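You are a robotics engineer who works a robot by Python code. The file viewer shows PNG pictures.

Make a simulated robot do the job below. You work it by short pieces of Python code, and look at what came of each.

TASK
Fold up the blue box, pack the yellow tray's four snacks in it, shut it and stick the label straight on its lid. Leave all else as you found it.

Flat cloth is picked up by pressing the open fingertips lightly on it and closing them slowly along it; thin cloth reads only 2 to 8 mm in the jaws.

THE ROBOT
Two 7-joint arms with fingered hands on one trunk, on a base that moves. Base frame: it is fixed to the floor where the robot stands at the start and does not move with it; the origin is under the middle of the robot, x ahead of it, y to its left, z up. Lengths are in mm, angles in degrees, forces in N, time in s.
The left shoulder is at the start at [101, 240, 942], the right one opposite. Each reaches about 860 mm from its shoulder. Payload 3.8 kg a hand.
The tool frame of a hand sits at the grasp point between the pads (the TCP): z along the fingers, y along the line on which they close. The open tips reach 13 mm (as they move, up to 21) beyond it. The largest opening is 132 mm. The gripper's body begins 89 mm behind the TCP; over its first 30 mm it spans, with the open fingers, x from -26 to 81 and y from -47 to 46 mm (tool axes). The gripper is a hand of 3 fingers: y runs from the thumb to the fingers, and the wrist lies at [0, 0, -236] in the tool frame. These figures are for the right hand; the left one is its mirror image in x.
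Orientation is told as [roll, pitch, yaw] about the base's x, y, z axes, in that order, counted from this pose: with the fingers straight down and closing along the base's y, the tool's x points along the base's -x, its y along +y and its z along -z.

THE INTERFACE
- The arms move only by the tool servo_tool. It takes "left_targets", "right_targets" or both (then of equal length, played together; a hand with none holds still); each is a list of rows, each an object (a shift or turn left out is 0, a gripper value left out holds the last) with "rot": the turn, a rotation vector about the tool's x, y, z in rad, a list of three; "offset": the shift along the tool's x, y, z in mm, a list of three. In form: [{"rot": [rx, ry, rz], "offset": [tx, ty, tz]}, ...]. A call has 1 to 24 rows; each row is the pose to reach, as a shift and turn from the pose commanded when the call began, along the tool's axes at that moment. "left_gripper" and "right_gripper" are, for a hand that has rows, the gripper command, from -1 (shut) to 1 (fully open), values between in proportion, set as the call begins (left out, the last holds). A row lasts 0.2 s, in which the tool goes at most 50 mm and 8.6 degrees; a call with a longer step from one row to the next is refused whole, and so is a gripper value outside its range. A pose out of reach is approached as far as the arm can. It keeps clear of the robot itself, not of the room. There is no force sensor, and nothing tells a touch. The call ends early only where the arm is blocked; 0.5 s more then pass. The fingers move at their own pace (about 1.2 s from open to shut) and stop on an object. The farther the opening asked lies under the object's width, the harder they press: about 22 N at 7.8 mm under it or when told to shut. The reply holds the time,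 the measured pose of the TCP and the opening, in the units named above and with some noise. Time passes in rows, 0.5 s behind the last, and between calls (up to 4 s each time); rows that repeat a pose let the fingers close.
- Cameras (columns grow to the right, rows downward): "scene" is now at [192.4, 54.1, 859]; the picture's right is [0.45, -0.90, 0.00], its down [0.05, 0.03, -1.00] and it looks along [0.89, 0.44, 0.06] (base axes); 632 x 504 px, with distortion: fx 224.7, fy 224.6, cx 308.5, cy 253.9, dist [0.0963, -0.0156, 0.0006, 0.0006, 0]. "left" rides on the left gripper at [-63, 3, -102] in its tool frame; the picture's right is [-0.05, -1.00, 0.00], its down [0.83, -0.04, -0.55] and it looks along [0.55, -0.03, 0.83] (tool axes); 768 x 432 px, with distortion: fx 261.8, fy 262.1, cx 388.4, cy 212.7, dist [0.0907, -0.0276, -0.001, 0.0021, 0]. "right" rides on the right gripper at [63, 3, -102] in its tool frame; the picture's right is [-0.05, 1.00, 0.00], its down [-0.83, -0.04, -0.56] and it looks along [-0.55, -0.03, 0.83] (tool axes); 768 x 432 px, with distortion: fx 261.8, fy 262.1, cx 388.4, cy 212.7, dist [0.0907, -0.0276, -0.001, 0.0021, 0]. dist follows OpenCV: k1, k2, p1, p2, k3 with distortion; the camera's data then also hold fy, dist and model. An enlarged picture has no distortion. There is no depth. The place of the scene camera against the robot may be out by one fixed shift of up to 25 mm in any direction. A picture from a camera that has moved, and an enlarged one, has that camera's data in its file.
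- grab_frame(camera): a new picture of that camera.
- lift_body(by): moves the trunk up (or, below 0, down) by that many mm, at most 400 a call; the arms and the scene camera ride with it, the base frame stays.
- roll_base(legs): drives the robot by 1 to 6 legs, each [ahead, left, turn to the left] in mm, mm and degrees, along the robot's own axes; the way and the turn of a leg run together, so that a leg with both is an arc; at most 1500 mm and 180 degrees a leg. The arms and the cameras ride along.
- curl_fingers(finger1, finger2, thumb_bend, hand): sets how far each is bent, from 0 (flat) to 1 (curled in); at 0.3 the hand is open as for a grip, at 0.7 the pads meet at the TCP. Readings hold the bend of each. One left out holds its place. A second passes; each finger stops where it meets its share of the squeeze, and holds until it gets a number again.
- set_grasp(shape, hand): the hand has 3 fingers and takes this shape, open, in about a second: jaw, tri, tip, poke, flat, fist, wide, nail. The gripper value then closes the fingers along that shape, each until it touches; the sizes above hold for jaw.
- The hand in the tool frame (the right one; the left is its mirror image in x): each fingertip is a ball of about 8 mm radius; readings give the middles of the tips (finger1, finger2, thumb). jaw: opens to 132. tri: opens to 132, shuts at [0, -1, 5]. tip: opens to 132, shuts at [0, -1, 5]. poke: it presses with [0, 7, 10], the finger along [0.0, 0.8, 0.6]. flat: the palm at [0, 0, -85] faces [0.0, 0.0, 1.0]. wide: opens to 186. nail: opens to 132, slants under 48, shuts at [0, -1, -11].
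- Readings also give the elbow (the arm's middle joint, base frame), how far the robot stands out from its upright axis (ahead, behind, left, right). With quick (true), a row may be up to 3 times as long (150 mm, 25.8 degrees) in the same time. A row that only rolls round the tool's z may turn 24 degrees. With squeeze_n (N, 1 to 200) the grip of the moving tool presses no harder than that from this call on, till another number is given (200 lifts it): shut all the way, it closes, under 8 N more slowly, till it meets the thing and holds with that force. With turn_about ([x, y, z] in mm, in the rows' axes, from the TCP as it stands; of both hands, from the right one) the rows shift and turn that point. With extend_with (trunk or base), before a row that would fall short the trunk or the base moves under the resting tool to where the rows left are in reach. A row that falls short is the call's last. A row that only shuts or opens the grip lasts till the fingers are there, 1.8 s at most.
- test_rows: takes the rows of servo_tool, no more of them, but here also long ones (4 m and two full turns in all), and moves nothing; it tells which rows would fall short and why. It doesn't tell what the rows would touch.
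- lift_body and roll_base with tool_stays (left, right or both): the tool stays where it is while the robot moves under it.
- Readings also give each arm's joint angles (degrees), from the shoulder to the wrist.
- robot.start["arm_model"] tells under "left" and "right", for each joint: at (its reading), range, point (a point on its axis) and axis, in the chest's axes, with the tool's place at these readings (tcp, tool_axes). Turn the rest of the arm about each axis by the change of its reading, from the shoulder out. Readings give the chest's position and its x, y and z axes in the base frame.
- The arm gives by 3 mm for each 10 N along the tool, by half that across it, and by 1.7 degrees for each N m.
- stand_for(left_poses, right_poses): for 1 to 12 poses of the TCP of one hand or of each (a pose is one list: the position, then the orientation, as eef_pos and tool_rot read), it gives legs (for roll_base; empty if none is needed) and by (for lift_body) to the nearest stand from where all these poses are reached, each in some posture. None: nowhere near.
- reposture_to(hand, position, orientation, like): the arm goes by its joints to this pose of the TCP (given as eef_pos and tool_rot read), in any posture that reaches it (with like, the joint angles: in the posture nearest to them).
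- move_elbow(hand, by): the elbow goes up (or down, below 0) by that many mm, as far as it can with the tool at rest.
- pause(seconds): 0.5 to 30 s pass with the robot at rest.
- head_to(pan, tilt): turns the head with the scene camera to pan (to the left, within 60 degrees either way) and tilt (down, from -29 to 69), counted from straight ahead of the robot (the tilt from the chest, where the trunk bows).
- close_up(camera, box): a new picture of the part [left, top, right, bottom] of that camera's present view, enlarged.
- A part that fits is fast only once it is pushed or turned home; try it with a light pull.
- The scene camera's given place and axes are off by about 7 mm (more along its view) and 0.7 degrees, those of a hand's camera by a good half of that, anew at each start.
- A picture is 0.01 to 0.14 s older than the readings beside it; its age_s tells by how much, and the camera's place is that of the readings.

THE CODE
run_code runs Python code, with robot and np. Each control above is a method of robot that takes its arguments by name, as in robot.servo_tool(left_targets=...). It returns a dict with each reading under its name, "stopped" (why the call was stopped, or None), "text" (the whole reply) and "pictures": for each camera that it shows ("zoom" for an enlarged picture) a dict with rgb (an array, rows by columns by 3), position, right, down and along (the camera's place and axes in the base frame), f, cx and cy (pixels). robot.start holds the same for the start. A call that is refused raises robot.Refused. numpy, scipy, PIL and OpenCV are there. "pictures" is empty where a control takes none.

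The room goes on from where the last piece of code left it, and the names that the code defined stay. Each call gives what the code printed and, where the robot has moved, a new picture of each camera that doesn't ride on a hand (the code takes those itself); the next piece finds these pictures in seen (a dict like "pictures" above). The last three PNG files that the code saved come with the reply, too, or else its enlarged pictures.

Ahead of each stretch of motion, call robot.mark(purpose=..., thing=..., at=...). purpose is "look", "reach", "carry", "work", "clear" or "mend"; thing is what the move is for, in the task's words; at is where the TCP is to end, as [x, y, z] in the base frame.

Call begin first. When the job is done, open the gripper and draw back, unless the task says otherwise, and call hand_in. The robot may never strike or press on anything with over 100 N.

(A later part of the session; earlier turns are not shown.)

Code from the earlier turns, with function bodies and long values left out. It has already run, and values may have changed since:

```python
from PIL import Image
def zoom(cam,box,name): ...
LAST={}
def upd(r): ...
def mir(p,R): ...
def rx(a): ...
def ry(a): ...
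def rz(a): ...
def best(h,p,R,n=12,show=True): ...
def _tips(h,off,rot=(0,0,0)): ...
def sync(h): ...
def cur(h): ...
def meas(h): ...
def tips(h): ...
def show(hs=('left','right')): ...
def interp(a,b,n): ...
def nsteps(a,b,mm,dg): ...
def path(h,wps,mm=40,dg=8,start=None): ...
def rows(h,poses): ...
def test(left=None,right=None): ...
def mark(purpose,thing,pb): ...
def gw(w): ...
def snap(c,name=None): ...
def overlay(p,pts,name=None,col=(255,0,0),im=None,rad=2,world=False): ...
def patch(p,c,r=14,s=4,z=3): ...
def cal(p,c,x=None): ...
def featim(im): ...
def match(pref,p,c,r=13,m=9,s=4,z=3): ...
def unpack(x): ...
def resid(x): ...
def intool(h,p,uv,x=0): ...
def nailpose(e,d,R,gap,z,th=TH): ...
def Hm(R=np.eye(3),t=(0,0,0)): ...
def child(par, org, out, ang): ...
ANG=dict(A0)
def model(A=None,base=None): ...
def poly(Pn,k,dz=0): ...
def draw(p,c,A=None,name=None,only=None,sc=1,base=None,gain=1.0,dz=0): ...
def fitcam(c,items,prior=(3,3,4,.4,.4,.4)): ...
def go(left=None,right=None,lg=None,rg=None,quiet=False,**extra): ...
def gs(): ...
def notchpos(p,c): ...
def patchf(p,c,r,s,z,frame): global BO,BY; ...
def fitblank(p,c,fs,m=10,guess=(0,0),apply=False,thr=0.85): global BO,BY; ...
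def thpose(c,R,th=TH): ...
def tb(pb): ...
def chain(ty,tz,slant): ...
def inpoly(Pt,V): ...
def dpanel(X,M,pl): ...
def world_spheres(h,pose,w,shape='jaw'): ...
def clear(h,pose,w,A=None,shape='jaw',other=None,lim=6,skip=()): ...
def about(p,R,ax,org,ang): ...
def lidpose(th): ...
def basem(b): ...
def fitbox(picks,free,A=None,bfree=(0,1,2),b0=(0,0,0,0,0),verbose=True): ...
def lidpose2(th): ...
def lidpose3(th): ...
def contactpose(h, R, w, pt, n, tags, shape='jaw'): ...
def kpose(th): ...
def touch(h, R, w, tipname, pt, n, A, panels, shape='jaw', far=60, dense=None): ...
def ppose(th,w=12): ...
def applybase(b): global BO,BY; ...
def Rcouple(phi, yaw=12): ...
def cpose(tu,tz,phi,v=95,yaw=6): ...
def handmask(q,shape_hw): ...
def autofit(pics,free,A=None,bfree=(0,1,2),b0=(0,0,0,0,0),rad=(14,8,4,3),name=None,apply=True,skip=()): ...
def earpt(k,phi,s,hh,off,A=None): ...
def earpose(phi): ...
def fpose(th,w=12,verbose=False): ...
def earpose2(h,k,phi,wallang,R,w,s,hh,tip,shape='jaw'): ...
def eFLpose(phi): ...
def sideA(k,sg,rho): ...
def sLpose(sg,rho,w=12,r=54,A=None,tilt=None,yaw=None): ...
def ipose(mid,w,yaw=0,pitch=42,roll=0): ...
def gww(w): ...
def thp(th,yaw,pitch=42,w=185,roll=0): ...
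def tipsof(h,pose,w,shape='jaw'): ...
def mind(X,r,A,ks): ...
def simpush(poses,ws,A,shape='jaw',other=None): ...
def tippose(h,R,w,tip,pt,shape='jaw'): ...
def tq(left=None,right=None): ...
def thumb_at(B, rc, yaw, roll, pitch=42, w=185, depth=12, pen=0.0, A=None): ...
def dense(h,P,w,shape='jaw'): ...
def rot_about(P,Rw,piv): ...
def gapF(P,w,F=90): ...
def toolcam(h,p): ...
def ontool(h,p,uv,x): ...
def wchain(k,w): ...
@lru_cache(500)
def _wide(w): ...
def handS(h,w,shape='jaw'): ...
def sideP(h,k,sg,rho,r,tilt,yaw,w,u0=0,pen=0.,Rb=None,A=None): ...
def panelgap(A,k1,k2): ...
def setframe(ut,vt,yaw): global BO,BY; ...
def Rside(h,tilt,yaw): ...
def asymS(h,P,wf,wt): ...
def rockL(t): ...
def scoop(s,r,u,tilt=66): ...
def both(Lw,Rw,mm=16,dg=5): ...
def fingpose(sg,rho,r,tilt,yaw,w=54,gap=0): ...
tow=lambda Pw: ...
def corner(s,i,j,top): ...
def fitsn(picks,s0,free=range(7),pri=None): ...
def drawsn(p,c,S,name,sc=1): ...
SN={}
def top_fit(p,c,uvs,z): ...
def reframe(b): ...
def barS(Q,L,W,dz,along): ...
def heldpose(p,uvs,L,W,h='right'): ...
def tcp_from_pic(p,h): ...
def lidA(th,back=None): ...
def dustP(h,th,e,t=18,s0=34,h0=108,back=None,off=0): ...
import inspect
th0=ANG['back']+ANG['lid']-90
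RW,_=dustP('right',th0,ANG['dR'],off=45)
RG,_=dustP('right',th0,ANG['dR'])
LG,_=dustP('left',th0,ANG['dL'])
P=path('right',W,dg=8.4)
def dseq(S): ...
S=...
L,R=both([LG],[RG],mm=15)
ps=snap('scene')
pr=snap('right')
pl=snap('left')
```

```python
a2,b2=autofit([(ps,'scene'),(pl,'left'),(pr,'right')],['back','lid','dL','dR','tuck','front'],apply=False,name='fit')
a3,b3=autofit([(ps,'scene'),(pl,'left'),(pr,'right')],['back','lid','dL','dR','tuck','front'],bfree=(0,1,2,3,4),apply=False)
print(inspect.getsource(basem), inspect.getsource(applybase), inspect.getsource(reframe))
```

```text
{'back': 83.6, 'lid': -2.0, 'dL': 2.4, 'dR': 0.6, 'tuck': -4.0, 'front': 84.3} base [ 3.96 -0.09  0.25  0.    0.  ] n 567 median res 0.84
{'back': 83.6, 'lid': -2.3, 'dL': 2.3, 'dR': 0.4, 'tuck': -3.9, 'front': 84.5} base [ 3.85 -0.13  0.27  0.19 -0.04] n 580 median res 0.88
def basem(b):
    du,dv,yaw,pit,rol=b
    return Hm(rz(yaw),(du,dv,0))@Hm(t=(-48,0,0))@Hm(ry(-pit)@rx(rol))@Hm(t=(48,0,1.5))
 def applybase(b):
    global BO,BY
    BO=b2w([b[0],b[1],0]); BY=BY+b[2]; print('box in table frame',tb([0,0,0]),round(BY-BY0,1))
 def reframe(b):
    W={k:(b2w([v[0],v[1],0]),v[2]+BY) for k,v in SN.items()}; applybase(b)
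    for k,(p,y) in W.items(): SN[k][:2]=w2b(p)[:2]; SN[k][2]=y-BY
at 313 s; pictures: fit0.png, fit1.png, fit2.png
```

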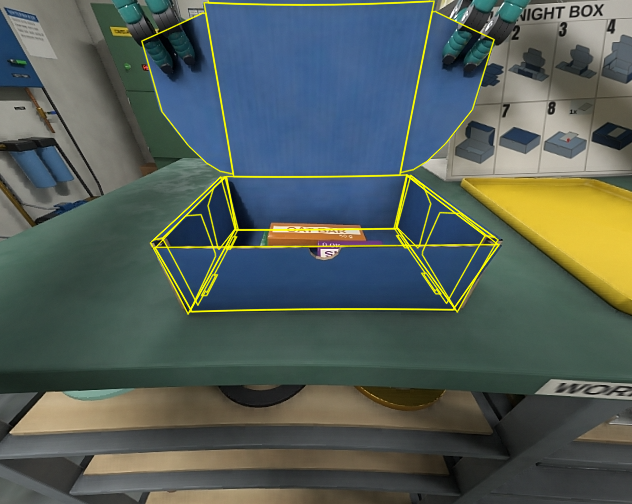

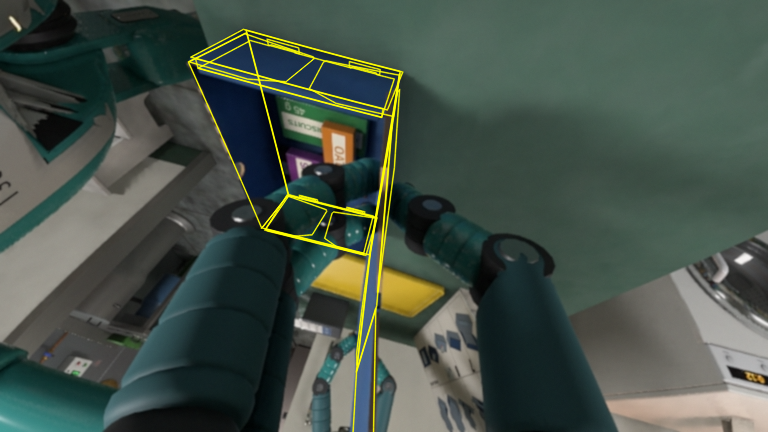

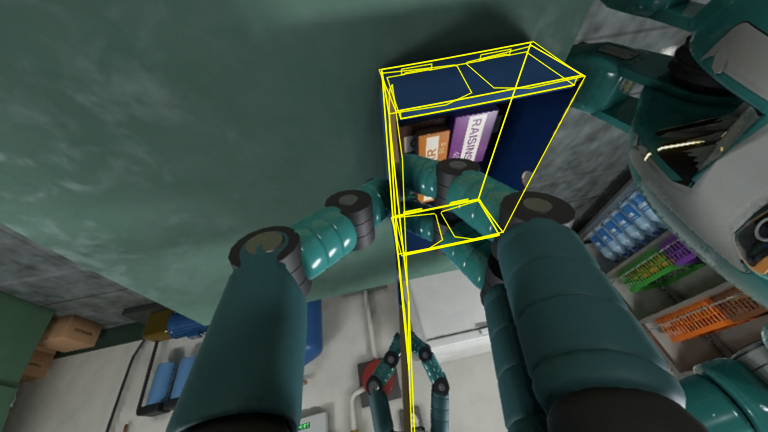

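```python
reframe(b2); ANG.update(a2)
thA=ANG['back']+ANG['lid']-90
def HmP(P): 
    M=np.eye(4); M[:3,:3]=P[1]; M[:3,3]=P[0]; return M
ATT={h:np.linalg.inv(model()[k][0])@HmP(cur(h)) for h,k in (('left','dL'),('right','dR'))}
print(ATT)
def attP(h,th,e,back=None):
    k='dL' if h=='left' else 'dR'; M=model({**lidA(th,back),'dL':e,'dR':e})[k][0]@ATT[h]; return (M[:3,3],M[:3,:3])
n=14
S=[(thA+(3-thA)*(k/n)**2,ANG['dL']+(95-ANG['dL'])*k/n,ANG['dR']+(95-ANG['dR'])*k/n) for k in range(1,n+1)]
L=[attP('left',t,eL) for t,eL,eR in S]; R=[attP('right',t,eR) for t,eL,eR in S]
print(L[-1][0],R[-1][0]); s=tq(L,R); print(s)
assert 'every row' in s
mark('work','dust flaps of the lid',R[-1][0])
go(L,R)
ANG.update(lidA(3)); ANG['dL']=95; ANG['dR']=95
ps=snap('scene'); pr=snap('right'); pl=snap('left')
draw(ps,'scene',name='scene',sc=2); draw(pr,'right',name='right',sc=1.5); draw(pl,'left',name='left',sc=1.5)
```

```text
box in table frame [-52.34 -50.31   0.  ] 1.2
{'left': array([[  -0.95,   -0.05,   -0.31,   34.99],
       [  -0.3 ,   -0.04,    0.95, -112.02],
       [  -0.06,    1.  ,    0.03,    0.07],
       [   0.  ,    0.  ,    0.  ,    1.  ]]), 'right': array([[  0.95,  -0.  ,  -0.31,  35.8 ],
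       [ -0.31,   0.04,  -0.95, 111.71],
       [  0.02,   1.  ,   0.04,  -0.65],
       [  0.  ,   0.  ,   0.  ,   1.  ]])}
[ 40.83 100.88 182.6 ] [  39.98 -101.53  182.24]
every row is in reach
left meas [ 41.06 101.13 182.8 ] err [0.23 0.25 0.2 ] rot err [ 0.04 -0.12  0.21] w 0.0 bend [0.71, 0.7, 0.71] q [ 97.  53. -68. 108.  81. -90.  -4.]
    tips [[32.3, 93.6, 173.9], [53.9, 95.7, 182.6], [40.8, 109.9, 178.8]]
right meas [  39.71 -103.49  183.4 ] err [-0.27 -1.97  1.16] rot err [-0.11 -0.11 -0.11] w 0.2 bend [0.71, 0.7, 0.71] q [ 91.  52. -61. 109.  78. -93. -10.]
    tips [[30.0, -96.2, 175.9], [53.2, -97.3, 184.0], [39.6, -111.4, 180.3]]
at 316 s; pictures: scene, scene.png, right.png, left.png
```

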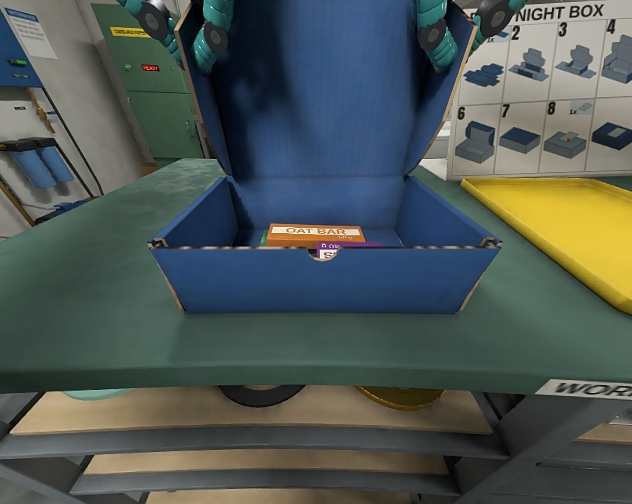

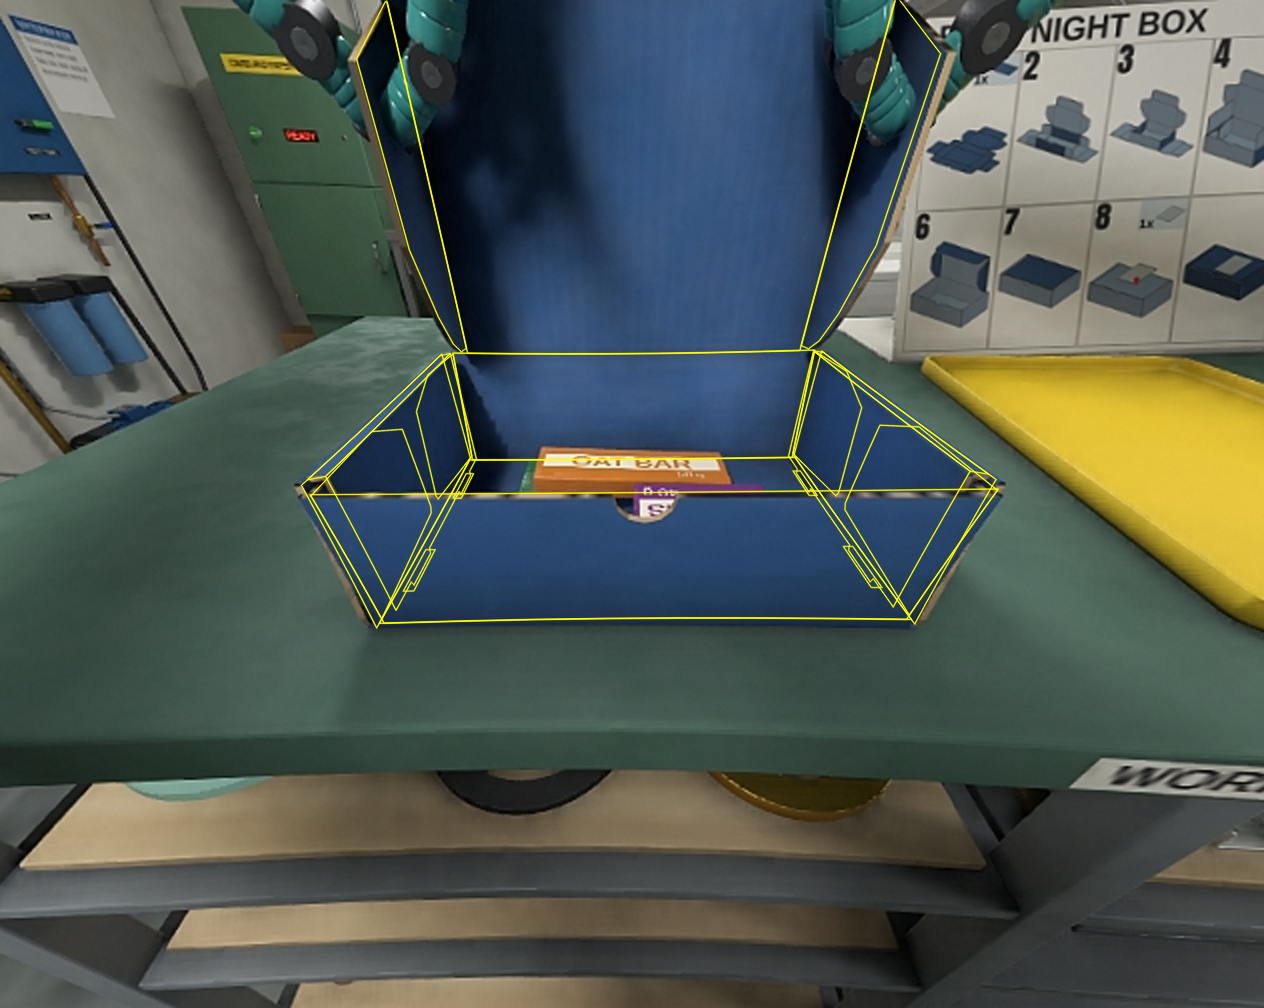

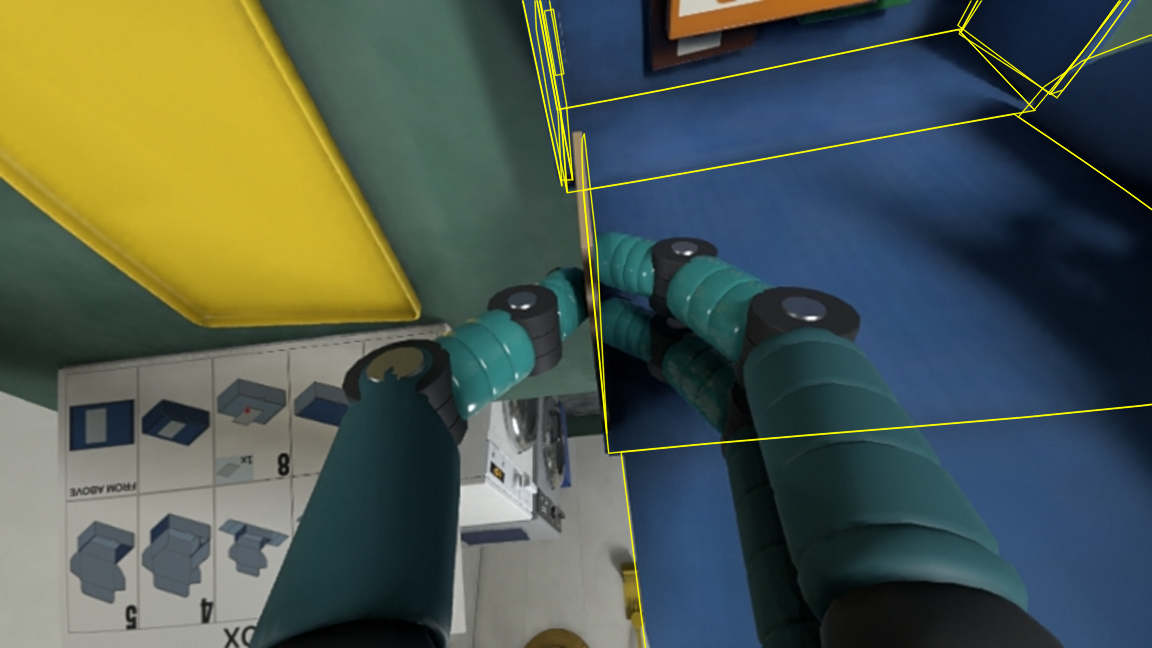

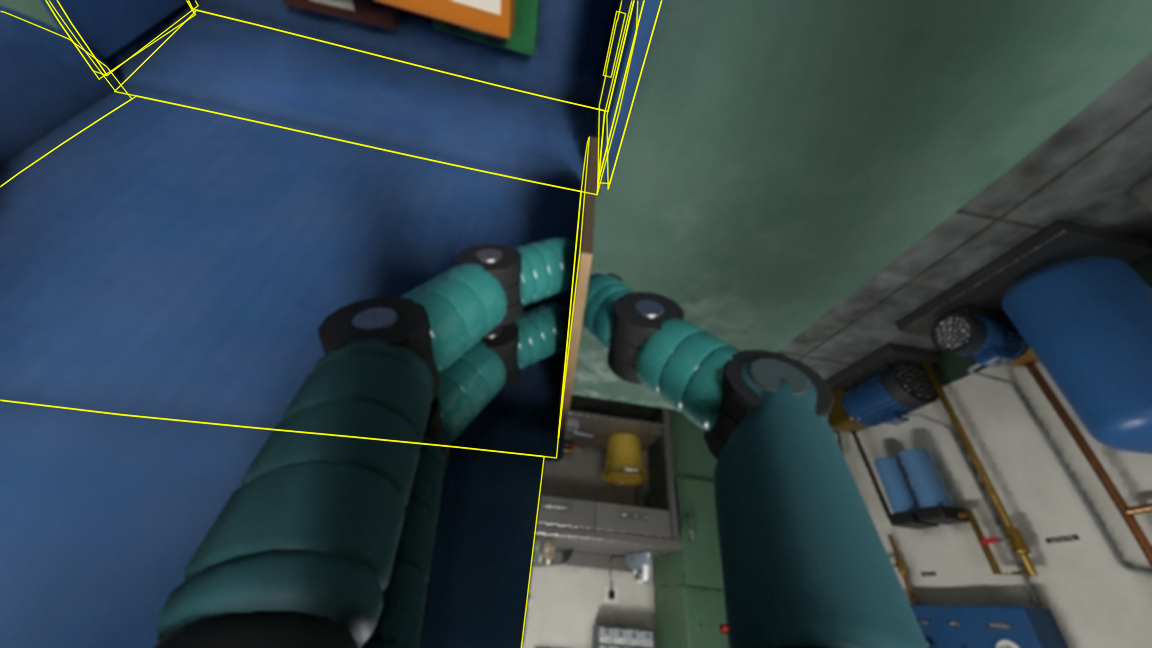

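```python
a2,b2=autofit([(ps,'scene'),(pl,'left'),(pr,'right')],['back','lid','dL','dR','front'],apply=False,name='fit',rad=(6,4,3))
```

```text
{'back': 80.7, 'lid': 12.6, 'dL': 94.0, 'dR': 92.0, 'front': 86.0} base [-3.16  0.85 -0.63  0.    0.  ] n 326 median res 0.91
at 316 s; pictures: fit0.png, fit1.png, fit2.png
```

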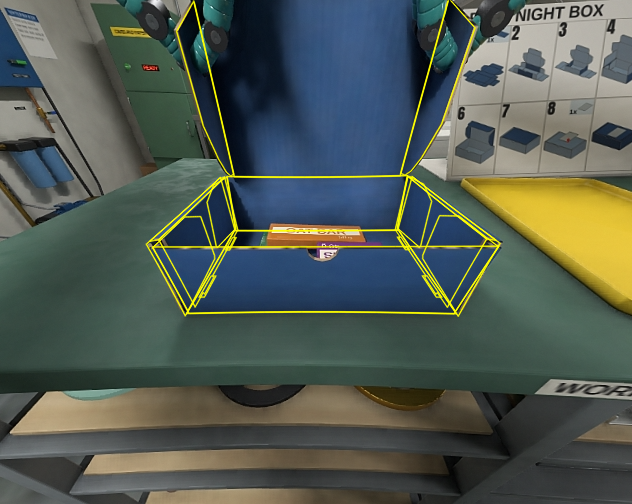

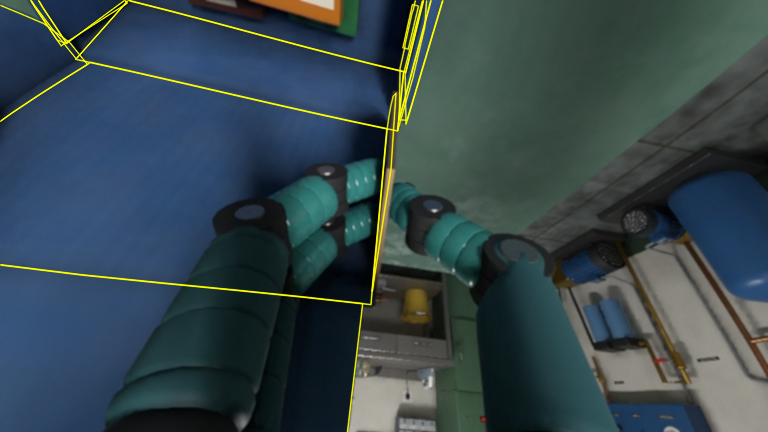

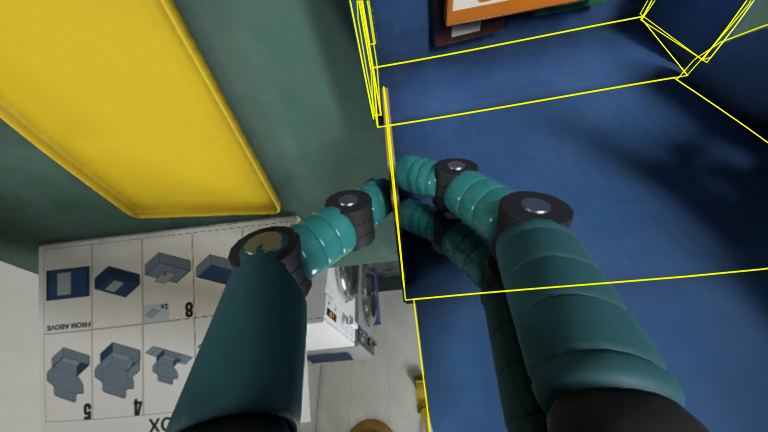

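```python
S=[(7,97,99),(12,98,100),(17,98,100),(22,98,100),(27,98,100),(32,98,100),(37,97,99),(42,96,98),(46,95,97),(50,94,96)]
L=[attP('left',t,eL) for t,eL,eR in S]; R=[attP('right',t,eR) for t,eL,eR in S]
print(L[-1][0],R[-1][0]); s=tq(L,R); print(s)
assert 'every row' in s
mark('work','lid',R[-1][0])
go(L,R)
ANG.update(lidA(50)); ANG['dL']=93; ANG['dR']=93
ps=snap('scene'); pr=snap('right'); pl=snap('left')
draw(ps,'scene',name='scene',sc=2); draw(pr,'right',name='right',sc=1.5); draw(pl,'left',name='left',sc=1.5)
```

```text
[-26.75 101.49 117.82] [ -27.   -100.9   117.03]
every row is in reach
left meas [-25.41 102.06 117.4 ] err [ 1.35  0.57 -0.42] rot err [-0.02  0.07 -0.07] w 0.0 bend [0.71, 0.71, 0.71] q [  90.   43. -100.  144.    9. -111.   37.]
    tips [[-25.0, 94.7, 104.8], [-16.5, 96.4, 126.5], [-22.5, 110.8, 114.6]]
right meas [ -27.12 -100.9   116.2 ] err [-0.11  0.   -0.83] rot err [-0.02 -0.1   0.14] w 0.2 bend [0.71, 0.71, 0.71] q [  33.   29.  -49.  144.  -21. -100.  -28.]
    tips [[-26.1, -93.5, 104.2], [-17.5, -96.0, 125.9], [-24.7, -107.7, 114.0]]
at 320 s; pictures: scene, scene.png, right.png, left.png
```

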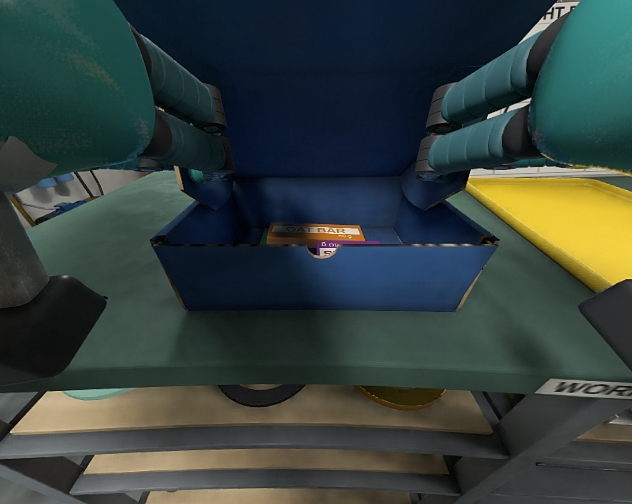

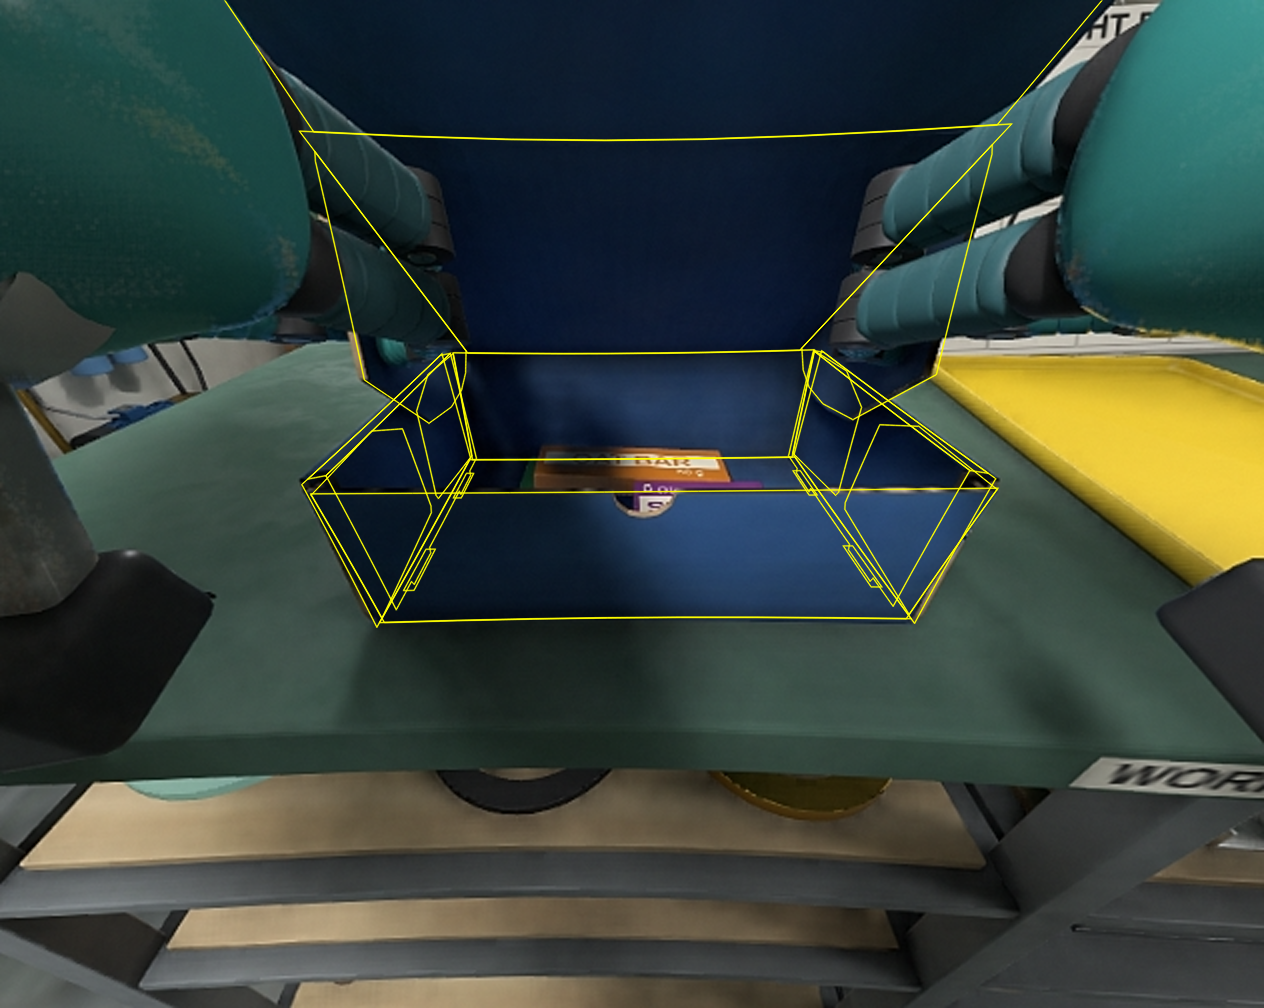

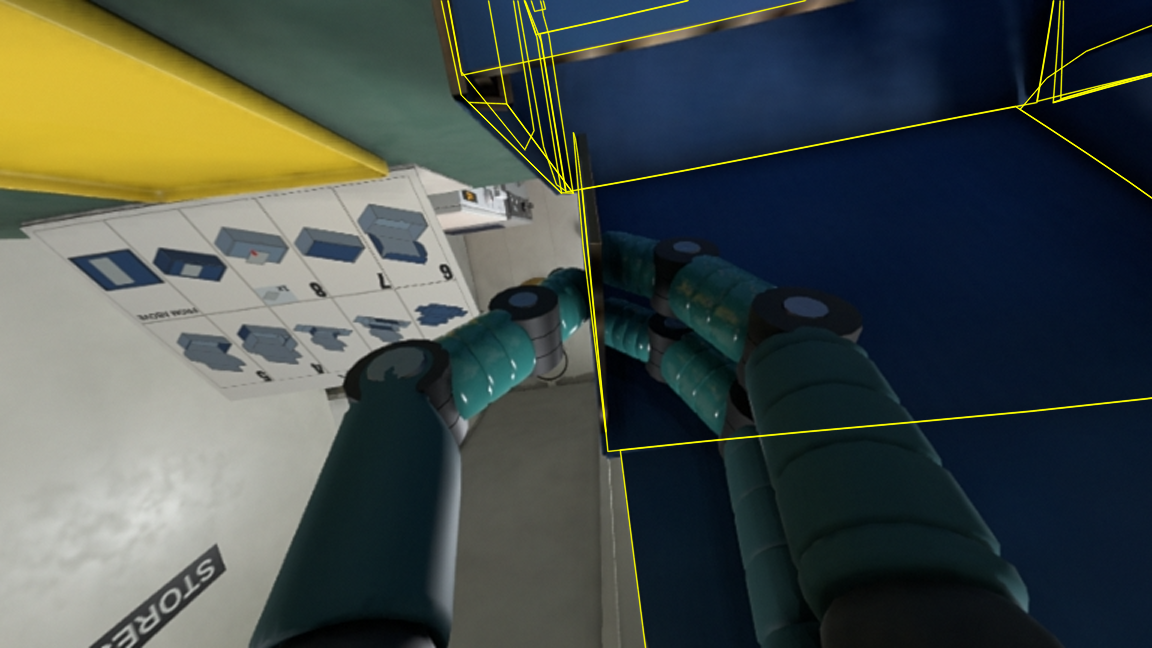

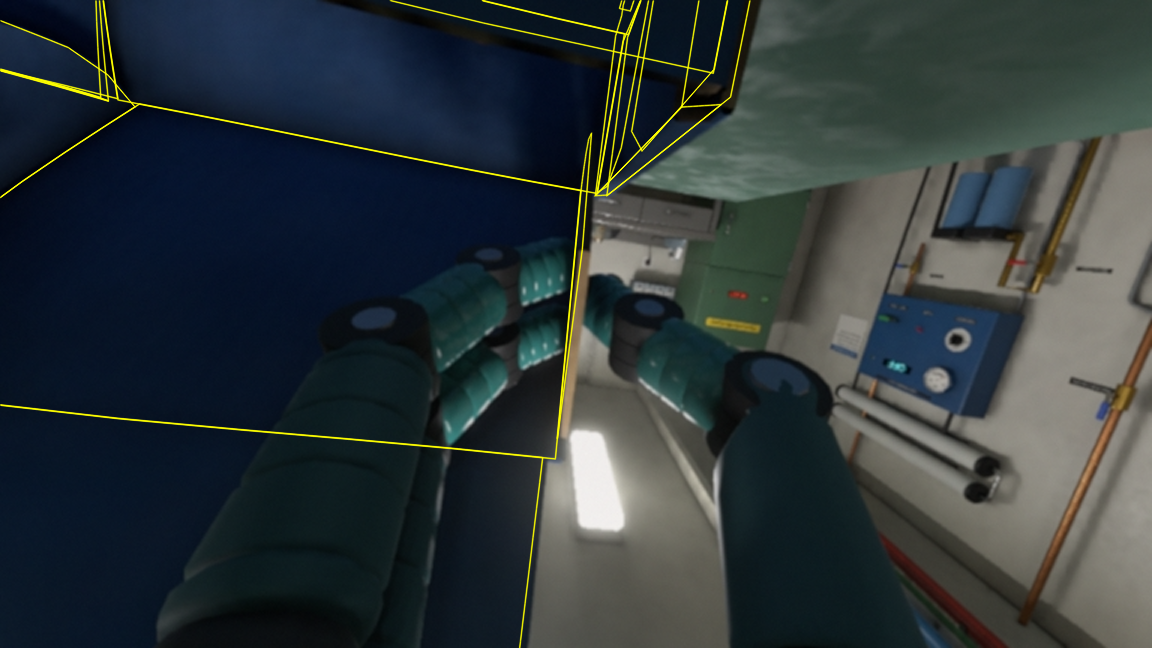

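```python
a2,b2=autofit([(ps,'scene'),(pl,'left'),(pr,'right')],['back','lid','dL','dR','front','tuck'],apply=False,rad=(6,4,3))
z=zoom('scene',[140,140,510,330],'z1')
Image.fromarray(np.clip((z['rgb']/255.)**0.55*255*1.1,0,255).astype(np.uint8)).save('z1.png')
draw(pr,'right',a2,name='right',sc=1.5,base=basem(b2),gain=2); draw(pl,'left',a2,name='left',sc=1.5,base=basem(b2),gain=2)
print(LAST['text'])
print({k:v for k,v in robot.start['arm_model']['right'].items()} if isinstance(robot.start['arm_model']['right'],dict) else robot.start['arm_model']['right'])
```

```text
{'back': 82.2, 'lid': 58.1, 'dL': 92.7, 'dR': 95.5, 'front': 85.8, 'tuck': 5.8} base [-0.5   0.34 -0.45  0.    0.  ] n 236 median res 0.68
Traceback (most recent call last):
  File "code198", line 5, in <module>
    print(LAST['text'])
          ~~~~^^^^^^^^
KeyError: 'text'
at 320 s; pictures: z1.png, right.png, left.png
```

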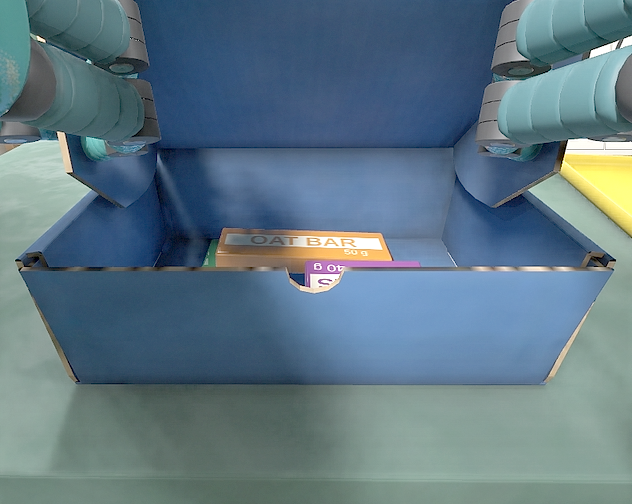

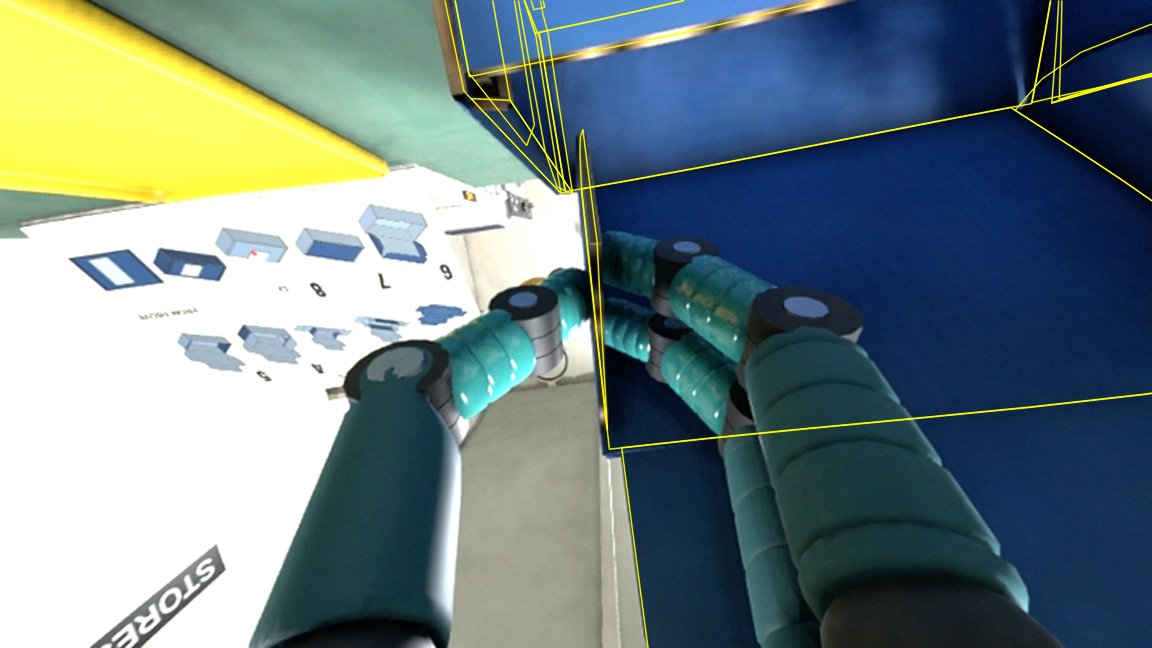

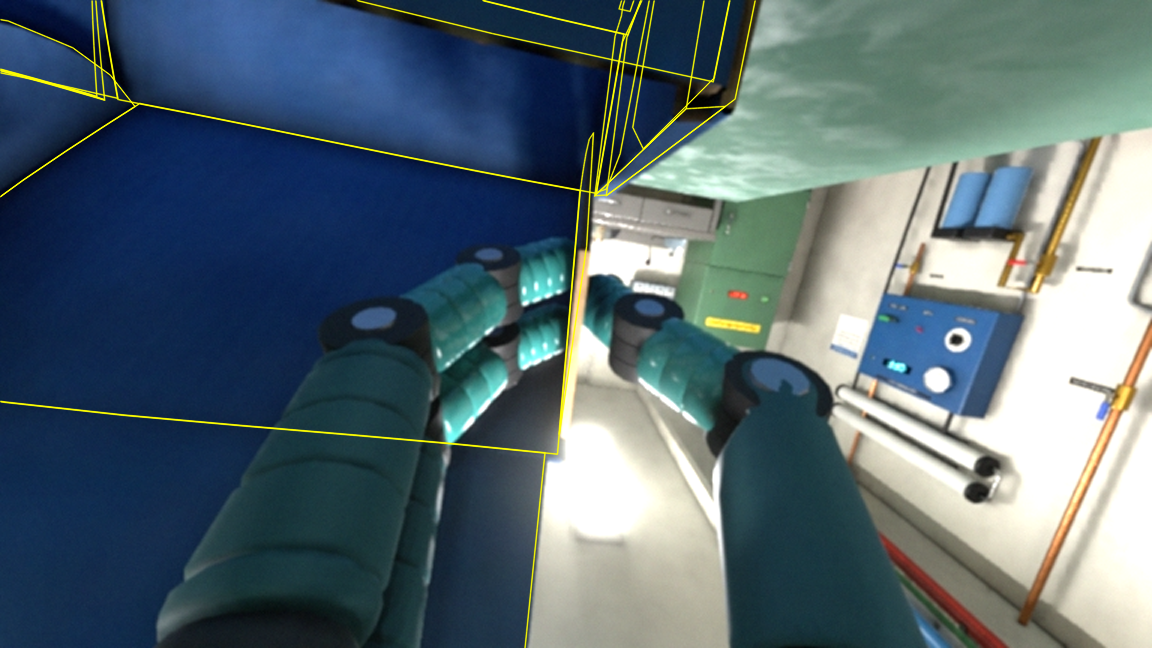

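```python
reframe(b2); ANG.update(a2); ANG['tuck']=2
am=robot.start['arm_model']['right']
print(type(am), am.keys() if isinstance(am,dict) else '')
try: print([j['range'] for j in am['joints']])
except Exception as e: print(am)
print(LAST.keys()); print(SN)
for w in (0,24,60,100,132,160):
    S_,tag=handS('right',w,'jaw'); print(w,[(str(t),s.round().tolist()) for s,t in zip(S_,tag) if t.startswith('th')])
print([(str(t),s.round().tolist()) for s,t in zip(S_,tag) if not t.startswith(('th','f'))][:60])
l0,r0=cur('left'),cur('right')
Lb=[(l0[0]-l0[1][:,2]*d,l0[1]) for d in (10,20,30,40,45)]; Rb=[(r0[0]-r0[1][:,2]*d,r0[1]) for d in (10,20,30,40,45)]
print(robot.test_rows(left_targets=rows('left',Lb),right_targets=rows('right',Rb))['text'][:900])
```

```text
box in table frame [-52.85 -49.98   0.  ] 0.8
<class 'dict'> dict_keys(['at', 'range', 'point', 'axis', 'slides', 'tcp', 'tool_axes'])
{'at': [160.76, 40.21, -62.85, 83.35, 127.48, -115.17, 2.57], 'range': [[-66.0, 170.0], [-23.0, 147.0], [-147.0, 147.0], [2.0, 144.0], [-164.0, 164.0], [-115.0, 115.0], [-172.0, 172.0]], 'point': [[20.0, -173.9, 0.0], [26.7, -231.2, 37.9], [56.1, -242.5, 129.4], [115.1, -241.5, 349.2], [98.6, -162.0, 407.0], [42.1, 21.0, 472.5], [73.9, 21.0, 427.6]], 'axis': [[0.0, -0.9553, 0.2955], [0.9442, -0.0974, -0.3148], [0.3032, -0.1168, 0.9457], [-0.8989, -0.3643, 0.2432], [-0.2789, 0.9042, 0.3235], [0.8151, 0.0447, 0.5776], [0.5782, 0.0, -0.8159]], 'slides': [False, False, False, False, False, False, False], 'tcp': [178.8, 21.0, 279.7], 'tool_axes': [[-0.8159, 0.0, -0.5782], [0.0, 1.0, 0.0], [0.5782, 0.0, -0.8159]]}
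dict_keys(['stopped', 't', 'left_eef_pos', 'left_tool_rot', 'left_grip_width', 'left_shape', 'left_bend', 'left_fingertips', 'left_joint angles', 'left_elbow', 'right_eef_pos', 'right_tool_rot', 'right_grip_width', 'right_shape', 'right_bend', 'right_fingertips', 'right_joint angles', 'right_elbow', 'trunk travel left (down, up)', 'robot x, y, heading', 'stands out', 'chest position', 'chest axes', 'head pan, tilt', "right joints allow a turn about the tool's z of", "left joints allow a turn about the tool's z of", 'right hand out of reach, approached as far as the arm can'])
{'oat': array([  42.82, -287.4 ,   -8.81,  110.  ,   34.  ,   13.  ,    4.5 ]), 'ginger': array([  46.25, -355.19,    5.19,   98.  ,   51.  ,   12.  ,    4.5 ]), 'choc': array([ -4.33, -35.76,   1.69, 126.  ,  54.  ,   8.5 ,   2.7 ]), 'raisins': array([ -54.39, -313.23,   77.59,   68.5 ,   46.  ,   15.  ,    4.5 ])}
0 [('th', [0.0, -29.0, -89.0, 12.0]), ('th', [0.0, -31.0, -79.0, 12.0]), ('th', [0.0, -34.0, -69.0, 12.0]), ('th', [0.0, -36.0, -59.0, 11.0]), ('th', [0.0, -39.0, -49.0, 11.0]), ('th', [0.0, -41.0, -38.0, 11.0]), ('th', [0.0, -41.0, -38.0, 10.0]), ('th', [0.0, -35.0, -30.0, 10.0]), ('th', [0.0, -28.0, -21.0, 10.0]), ('th', [0.0, -21.0, -12.0, 10.0]), ('th_tip', [0.0, -21.0, -12.0, 9.0]), ('th_tip', [0.0, -17.0, -7.0, 9.0]), ('th_tip', [0.0, -13.0, -1.0, 9.0]), ('th_tip', [0.0, -9.0, 5.0, 9.0])]
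24 [('th', [0.0, -29.0, -89.0, 12.0]), ('th', [0.0, -33.0, -79.0, 12.0]), ('th', [0.0, -37.0, -70.0, 12.0]), ('th', [0.0, -41.0, -60.0, 11.0]), ('th', [0.0, -45.0, -51.0, 11.0]), ('th', [0.0, -49.0, -41.0, 11.0]), ('th', [0.0, -49.0, -41.0, 10.0]), ('th', [0.0, -44.0, -32.0, 10.0]), ('th', [0.0, -38.0, -22.0, 10.0]), ('th', [0.0, -32.0, -13.0, 10.0]), ('th_tip', [0.0, -32.0, -13.0, 9.0]), ('th_tip', [0.0, -29.0, -7.0, 9.0]), ('th_tip', [0.0, -25.0, -1.0, 9.0]), ('th_tip', [0.0, -21.0, 5.0, 9.0])]
60 [('th', [0.0, -29.0, -89.0, 12.0]), ('th', [0.0, -35.0, -80.0, 12.0]), ('th', [0.0, -41.0, -72.0, 12.0]), ('th', [0.0, -46.0, -63.0, 11.0]), ('th', [0.0, -52.0, -54.0, 11.0]), ('th', [0.0, -58.0, -46.0, 11.0]), ('th', [0.0, -58.0, -46.0, 10.0]), ('th', [0.0, -55.0, -35.0, 10.0]), ('th', [0.0, -51.0, -25.0, 10.0]), ('th', [0.0, -48.0, -14.0, 10.0]), ('th_tip', [0.0, -48.0, -14.0, 9.0]), ('th_tip', [0.0, -45.0, -8.0, 9.0]), ('th_tip', [0.0, -42.0, -2.0, 9.0]), ('th_tip', [0.0, -39.0, 5.0, 9.0])]
100 [('th', [0.0, -29.0, -89.0, 12.0]), ('th', [0.0, -36.0, -81.0, 12.0]), ('th', [0.0, -42.0, -73.0, 12.0]), ('th', [0.0, -49.0, -65.0, 11.0]), ('th', [0.0, -55.0, -57.0, 11.0]), ('th', [0.0, -62.0, -49.0, 11.0]), ('th', [0.0, -62.0, -49.0, 10.0]), ('th', [0.0, -62.0, -38.0, 10.0]), ('th', [0.0, -63.0, -27.0, 10.0]), ('th', [0.0, -64.0, -16.0, 10.0]), ('th_tip', [0.0, -64.0, -16.0, 9.0]), ('th_tip', [0.0, -62.0, -9.0, 9.0]), ('th_tip', [0.0, -61.0, -2.0, 9.0]), ('th_tip', [0.0, -59.0, 5.0, 9.0])]
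132 [('th', [0.0, -29.0, -89.0, 12.0]), ('th', [0.0, -35.0, -80.0, 12.0]), ('th', [0.0, -41.0, -72.0, 12.0]), ('th', [0.0, -47.0, -63.0, 11.0]), ('th', [0.0, -53.0, -55.0, 11.0]), ('th', [0.0, -59.0, -46.0, 11.0]), ('th', [0.0, -59.0, -46.0, 10.0]), ('th', [0.0, -65.0, -36.0, 10.0]), ('th', [0.0, -70.0, -26.0, 10.0]), ('th', [0.0, -76.0, -16.0, 10.0]), ('th_tip', [0.0, -76.0, -16.0, 9.0]), ('th_tip', [0.0, -76.0, -9.0, 9.0]), ('th_tip', [0.0, -75.0, -2.0, 9.0]), ('th_tip', [0.0, -75.0, 5.0, 9.0])]
160 [('th', [0.0, -29.0, -89.0, 12.0]), ('th', [0.0, -36.0, -82.0, 12.0]), ('th', [0.0, -43.0, -74.0, 12.0]), ('th', [0.0, -51.0, -67.0, 11.0]), ('th', [0.0, -58.0, -60.0, 11.0]), ('th', [0.0, -65.0, -52.0, 11.0]), ('th', [0.0, -65.0, -52.0, 10.0]), ('th', [0.0, -71.0, -44.0, 10.0]), ('th', [0.0, -78.0, -35.0, 10.0]), ('th', [0.0, -85.0, -26.0, 10.0]), ('th_tip', [0.0, -85.0, -26.0, 9.0]), ('th_tip', [0.0, -86.0, -19.0, 9.0]), ('th_tip', [0.0, -88.0, -12.0, 9.0]), ('th_tip', [0.0, -89.0, -4.0, 9.0])]
[('body', [0.0, 20.0, -112.0, 28.0]), ('body', [0.0, -20.0, -112.0, 28.0]), ('body', [0.0, 15.0, -140.0, 33.0]), ('body', [0.0, -15.0, -140.0, 33.0]), ('body', [0.0, 0.0, -175.0, 42.0]), ('body', [0.0, 0.0, -210.0, 45.0]), ('body', [0.0, 0.0, -236.0, 48.0]), ('cam', [63.0, 3.0, -107.0, 23.0]), ('cam', [45.0, 0.0, -125.0, 14.0]), ('cam', [60.0, 0.0, -135.0, 15.0]), ('body', [-42.0, 0.0, -112.0, 15.0]), ('body', [-42.0, 0.0, -135.0, 15.0])]
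left hand would fall short: row 3, 4, 5 (row 3: joint 3, 4 at its end (1 is at the shoulder); short by 11.0 mm and 0.0 degrees; no clear posture reaches the last pose from here; it does with the base -100.0 mm ahead and 0.0 to the left; it does with the tool turned by [5.0, 11.0, 9.0] degrees about the base axes; with extend_with the robot looks for a place from which the rows are in reach)
right hand would fall short: row 1, 2, 3, 4, 5 (row 1: joint 4 at its end (1 is at the shoulder); short by 8.0 mm and 0.0 degrees; the last pose is in reach with the trunk moved by -300.0 mm; with extend_with the robot looks for a place from which the rows are in reach)
left fingertips at the last pose, as now bent (base frame): [[584.0, 414.0, 1002.0], [593.0, 414.0, 1024.0], [590.0, 428.0, 1011.0]]
right fingertips at the last pose, as now bent (base frame): [[554.0, 227.0, 1000.0], [563.0, 223.0, 1
at 320 s; pictures: scene
```

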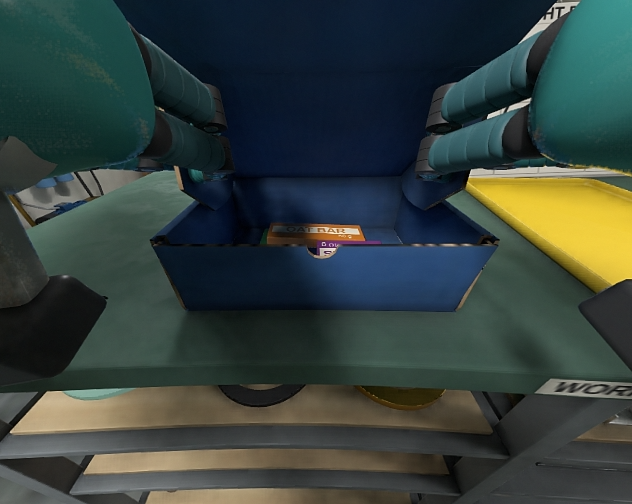

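```python
A={'dL':88.6,'dR':88.6}
for d in (0,15,30,45,58):
    print(d,clear('left',(l0[0]-[d,0,0],l0[1]),32,A,lim=14),clear('right',(r0[0]-[d,0,0],r0[1]),32,A,lim=14))
mark('clear','dust flaps of the lid',r0[0]-[58,0,0])
r=upd(robot.servo_tool(left_targets=[{}],right_targets=[{}],left_gripper=gw(32),right_gripper=gww(32)))
print(r['stopped'],r['left_grip_width'],r['right_grip_width'])
assert r['left_grip_width']>24 and r['right_grip_width']>24
r=upd(robot.roll_base(legs=[[-58,0,0]])); print(r['stopped'],r['robot x, y, heading']); sync('left'); sync('right'); show()
ps=snap('scene'); pr=snap('right'); pl=snap('left')
ANG.update(A)
draw(ps,'scene',name='scene',sc=2,gain=1.5); draw(pr,'right',name='right',sc=1.5,gain=1.5); draw(pl,'left',name='left',sc=1.5,gain=1.5)
```

```text
0 {'lid:f2': 13, 'lid:f2_tip': 10, 'dL:th_tip': 10} {'lid:f2': 13, 'lid:f2_tip': 10, 'dR:th_tip': 11}
15 {'dL:th_tip': 10} {'dR:th_tip': 11}
30 {'dL:th_tip': 13} {'dR:th_tip': 12}
45 {} {}
58 {} {}
None 32.1 34.1
None [137.9, 400.8, -9.9]
left meas [-84.54 101.17 117.6 ] err [-1.42  0.03 -0.08] rot err [-0.03 -0.1  -0.11] w 32.1 bend [0.6, 0.6, 0.6] q [  90.   43. -100.  144.    9. -112.   37.]
    tips [[-83.3, 75.9, 107.9], [-74.0, 79.2, 129.7], [-82.5, 126.3, 112.8]]
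right meas [ -83.35 -102.39  116.5 ] err [-0.6  -1.05 -0.05] rot err [ 0.01 -0.07  0.1 ] w 34.1 bend [0.61, 0.6, 0.59] q [  33.   29.  -49.  144.  -21. -100.  -28.]
    tips [[-82.8, -76.7, 105.6], [-73.4, -80.0, 128.0], [-79.3, -128.3, 111.9]]
at 323 s; pictures: scene, scene.png, right.png, left.png
```

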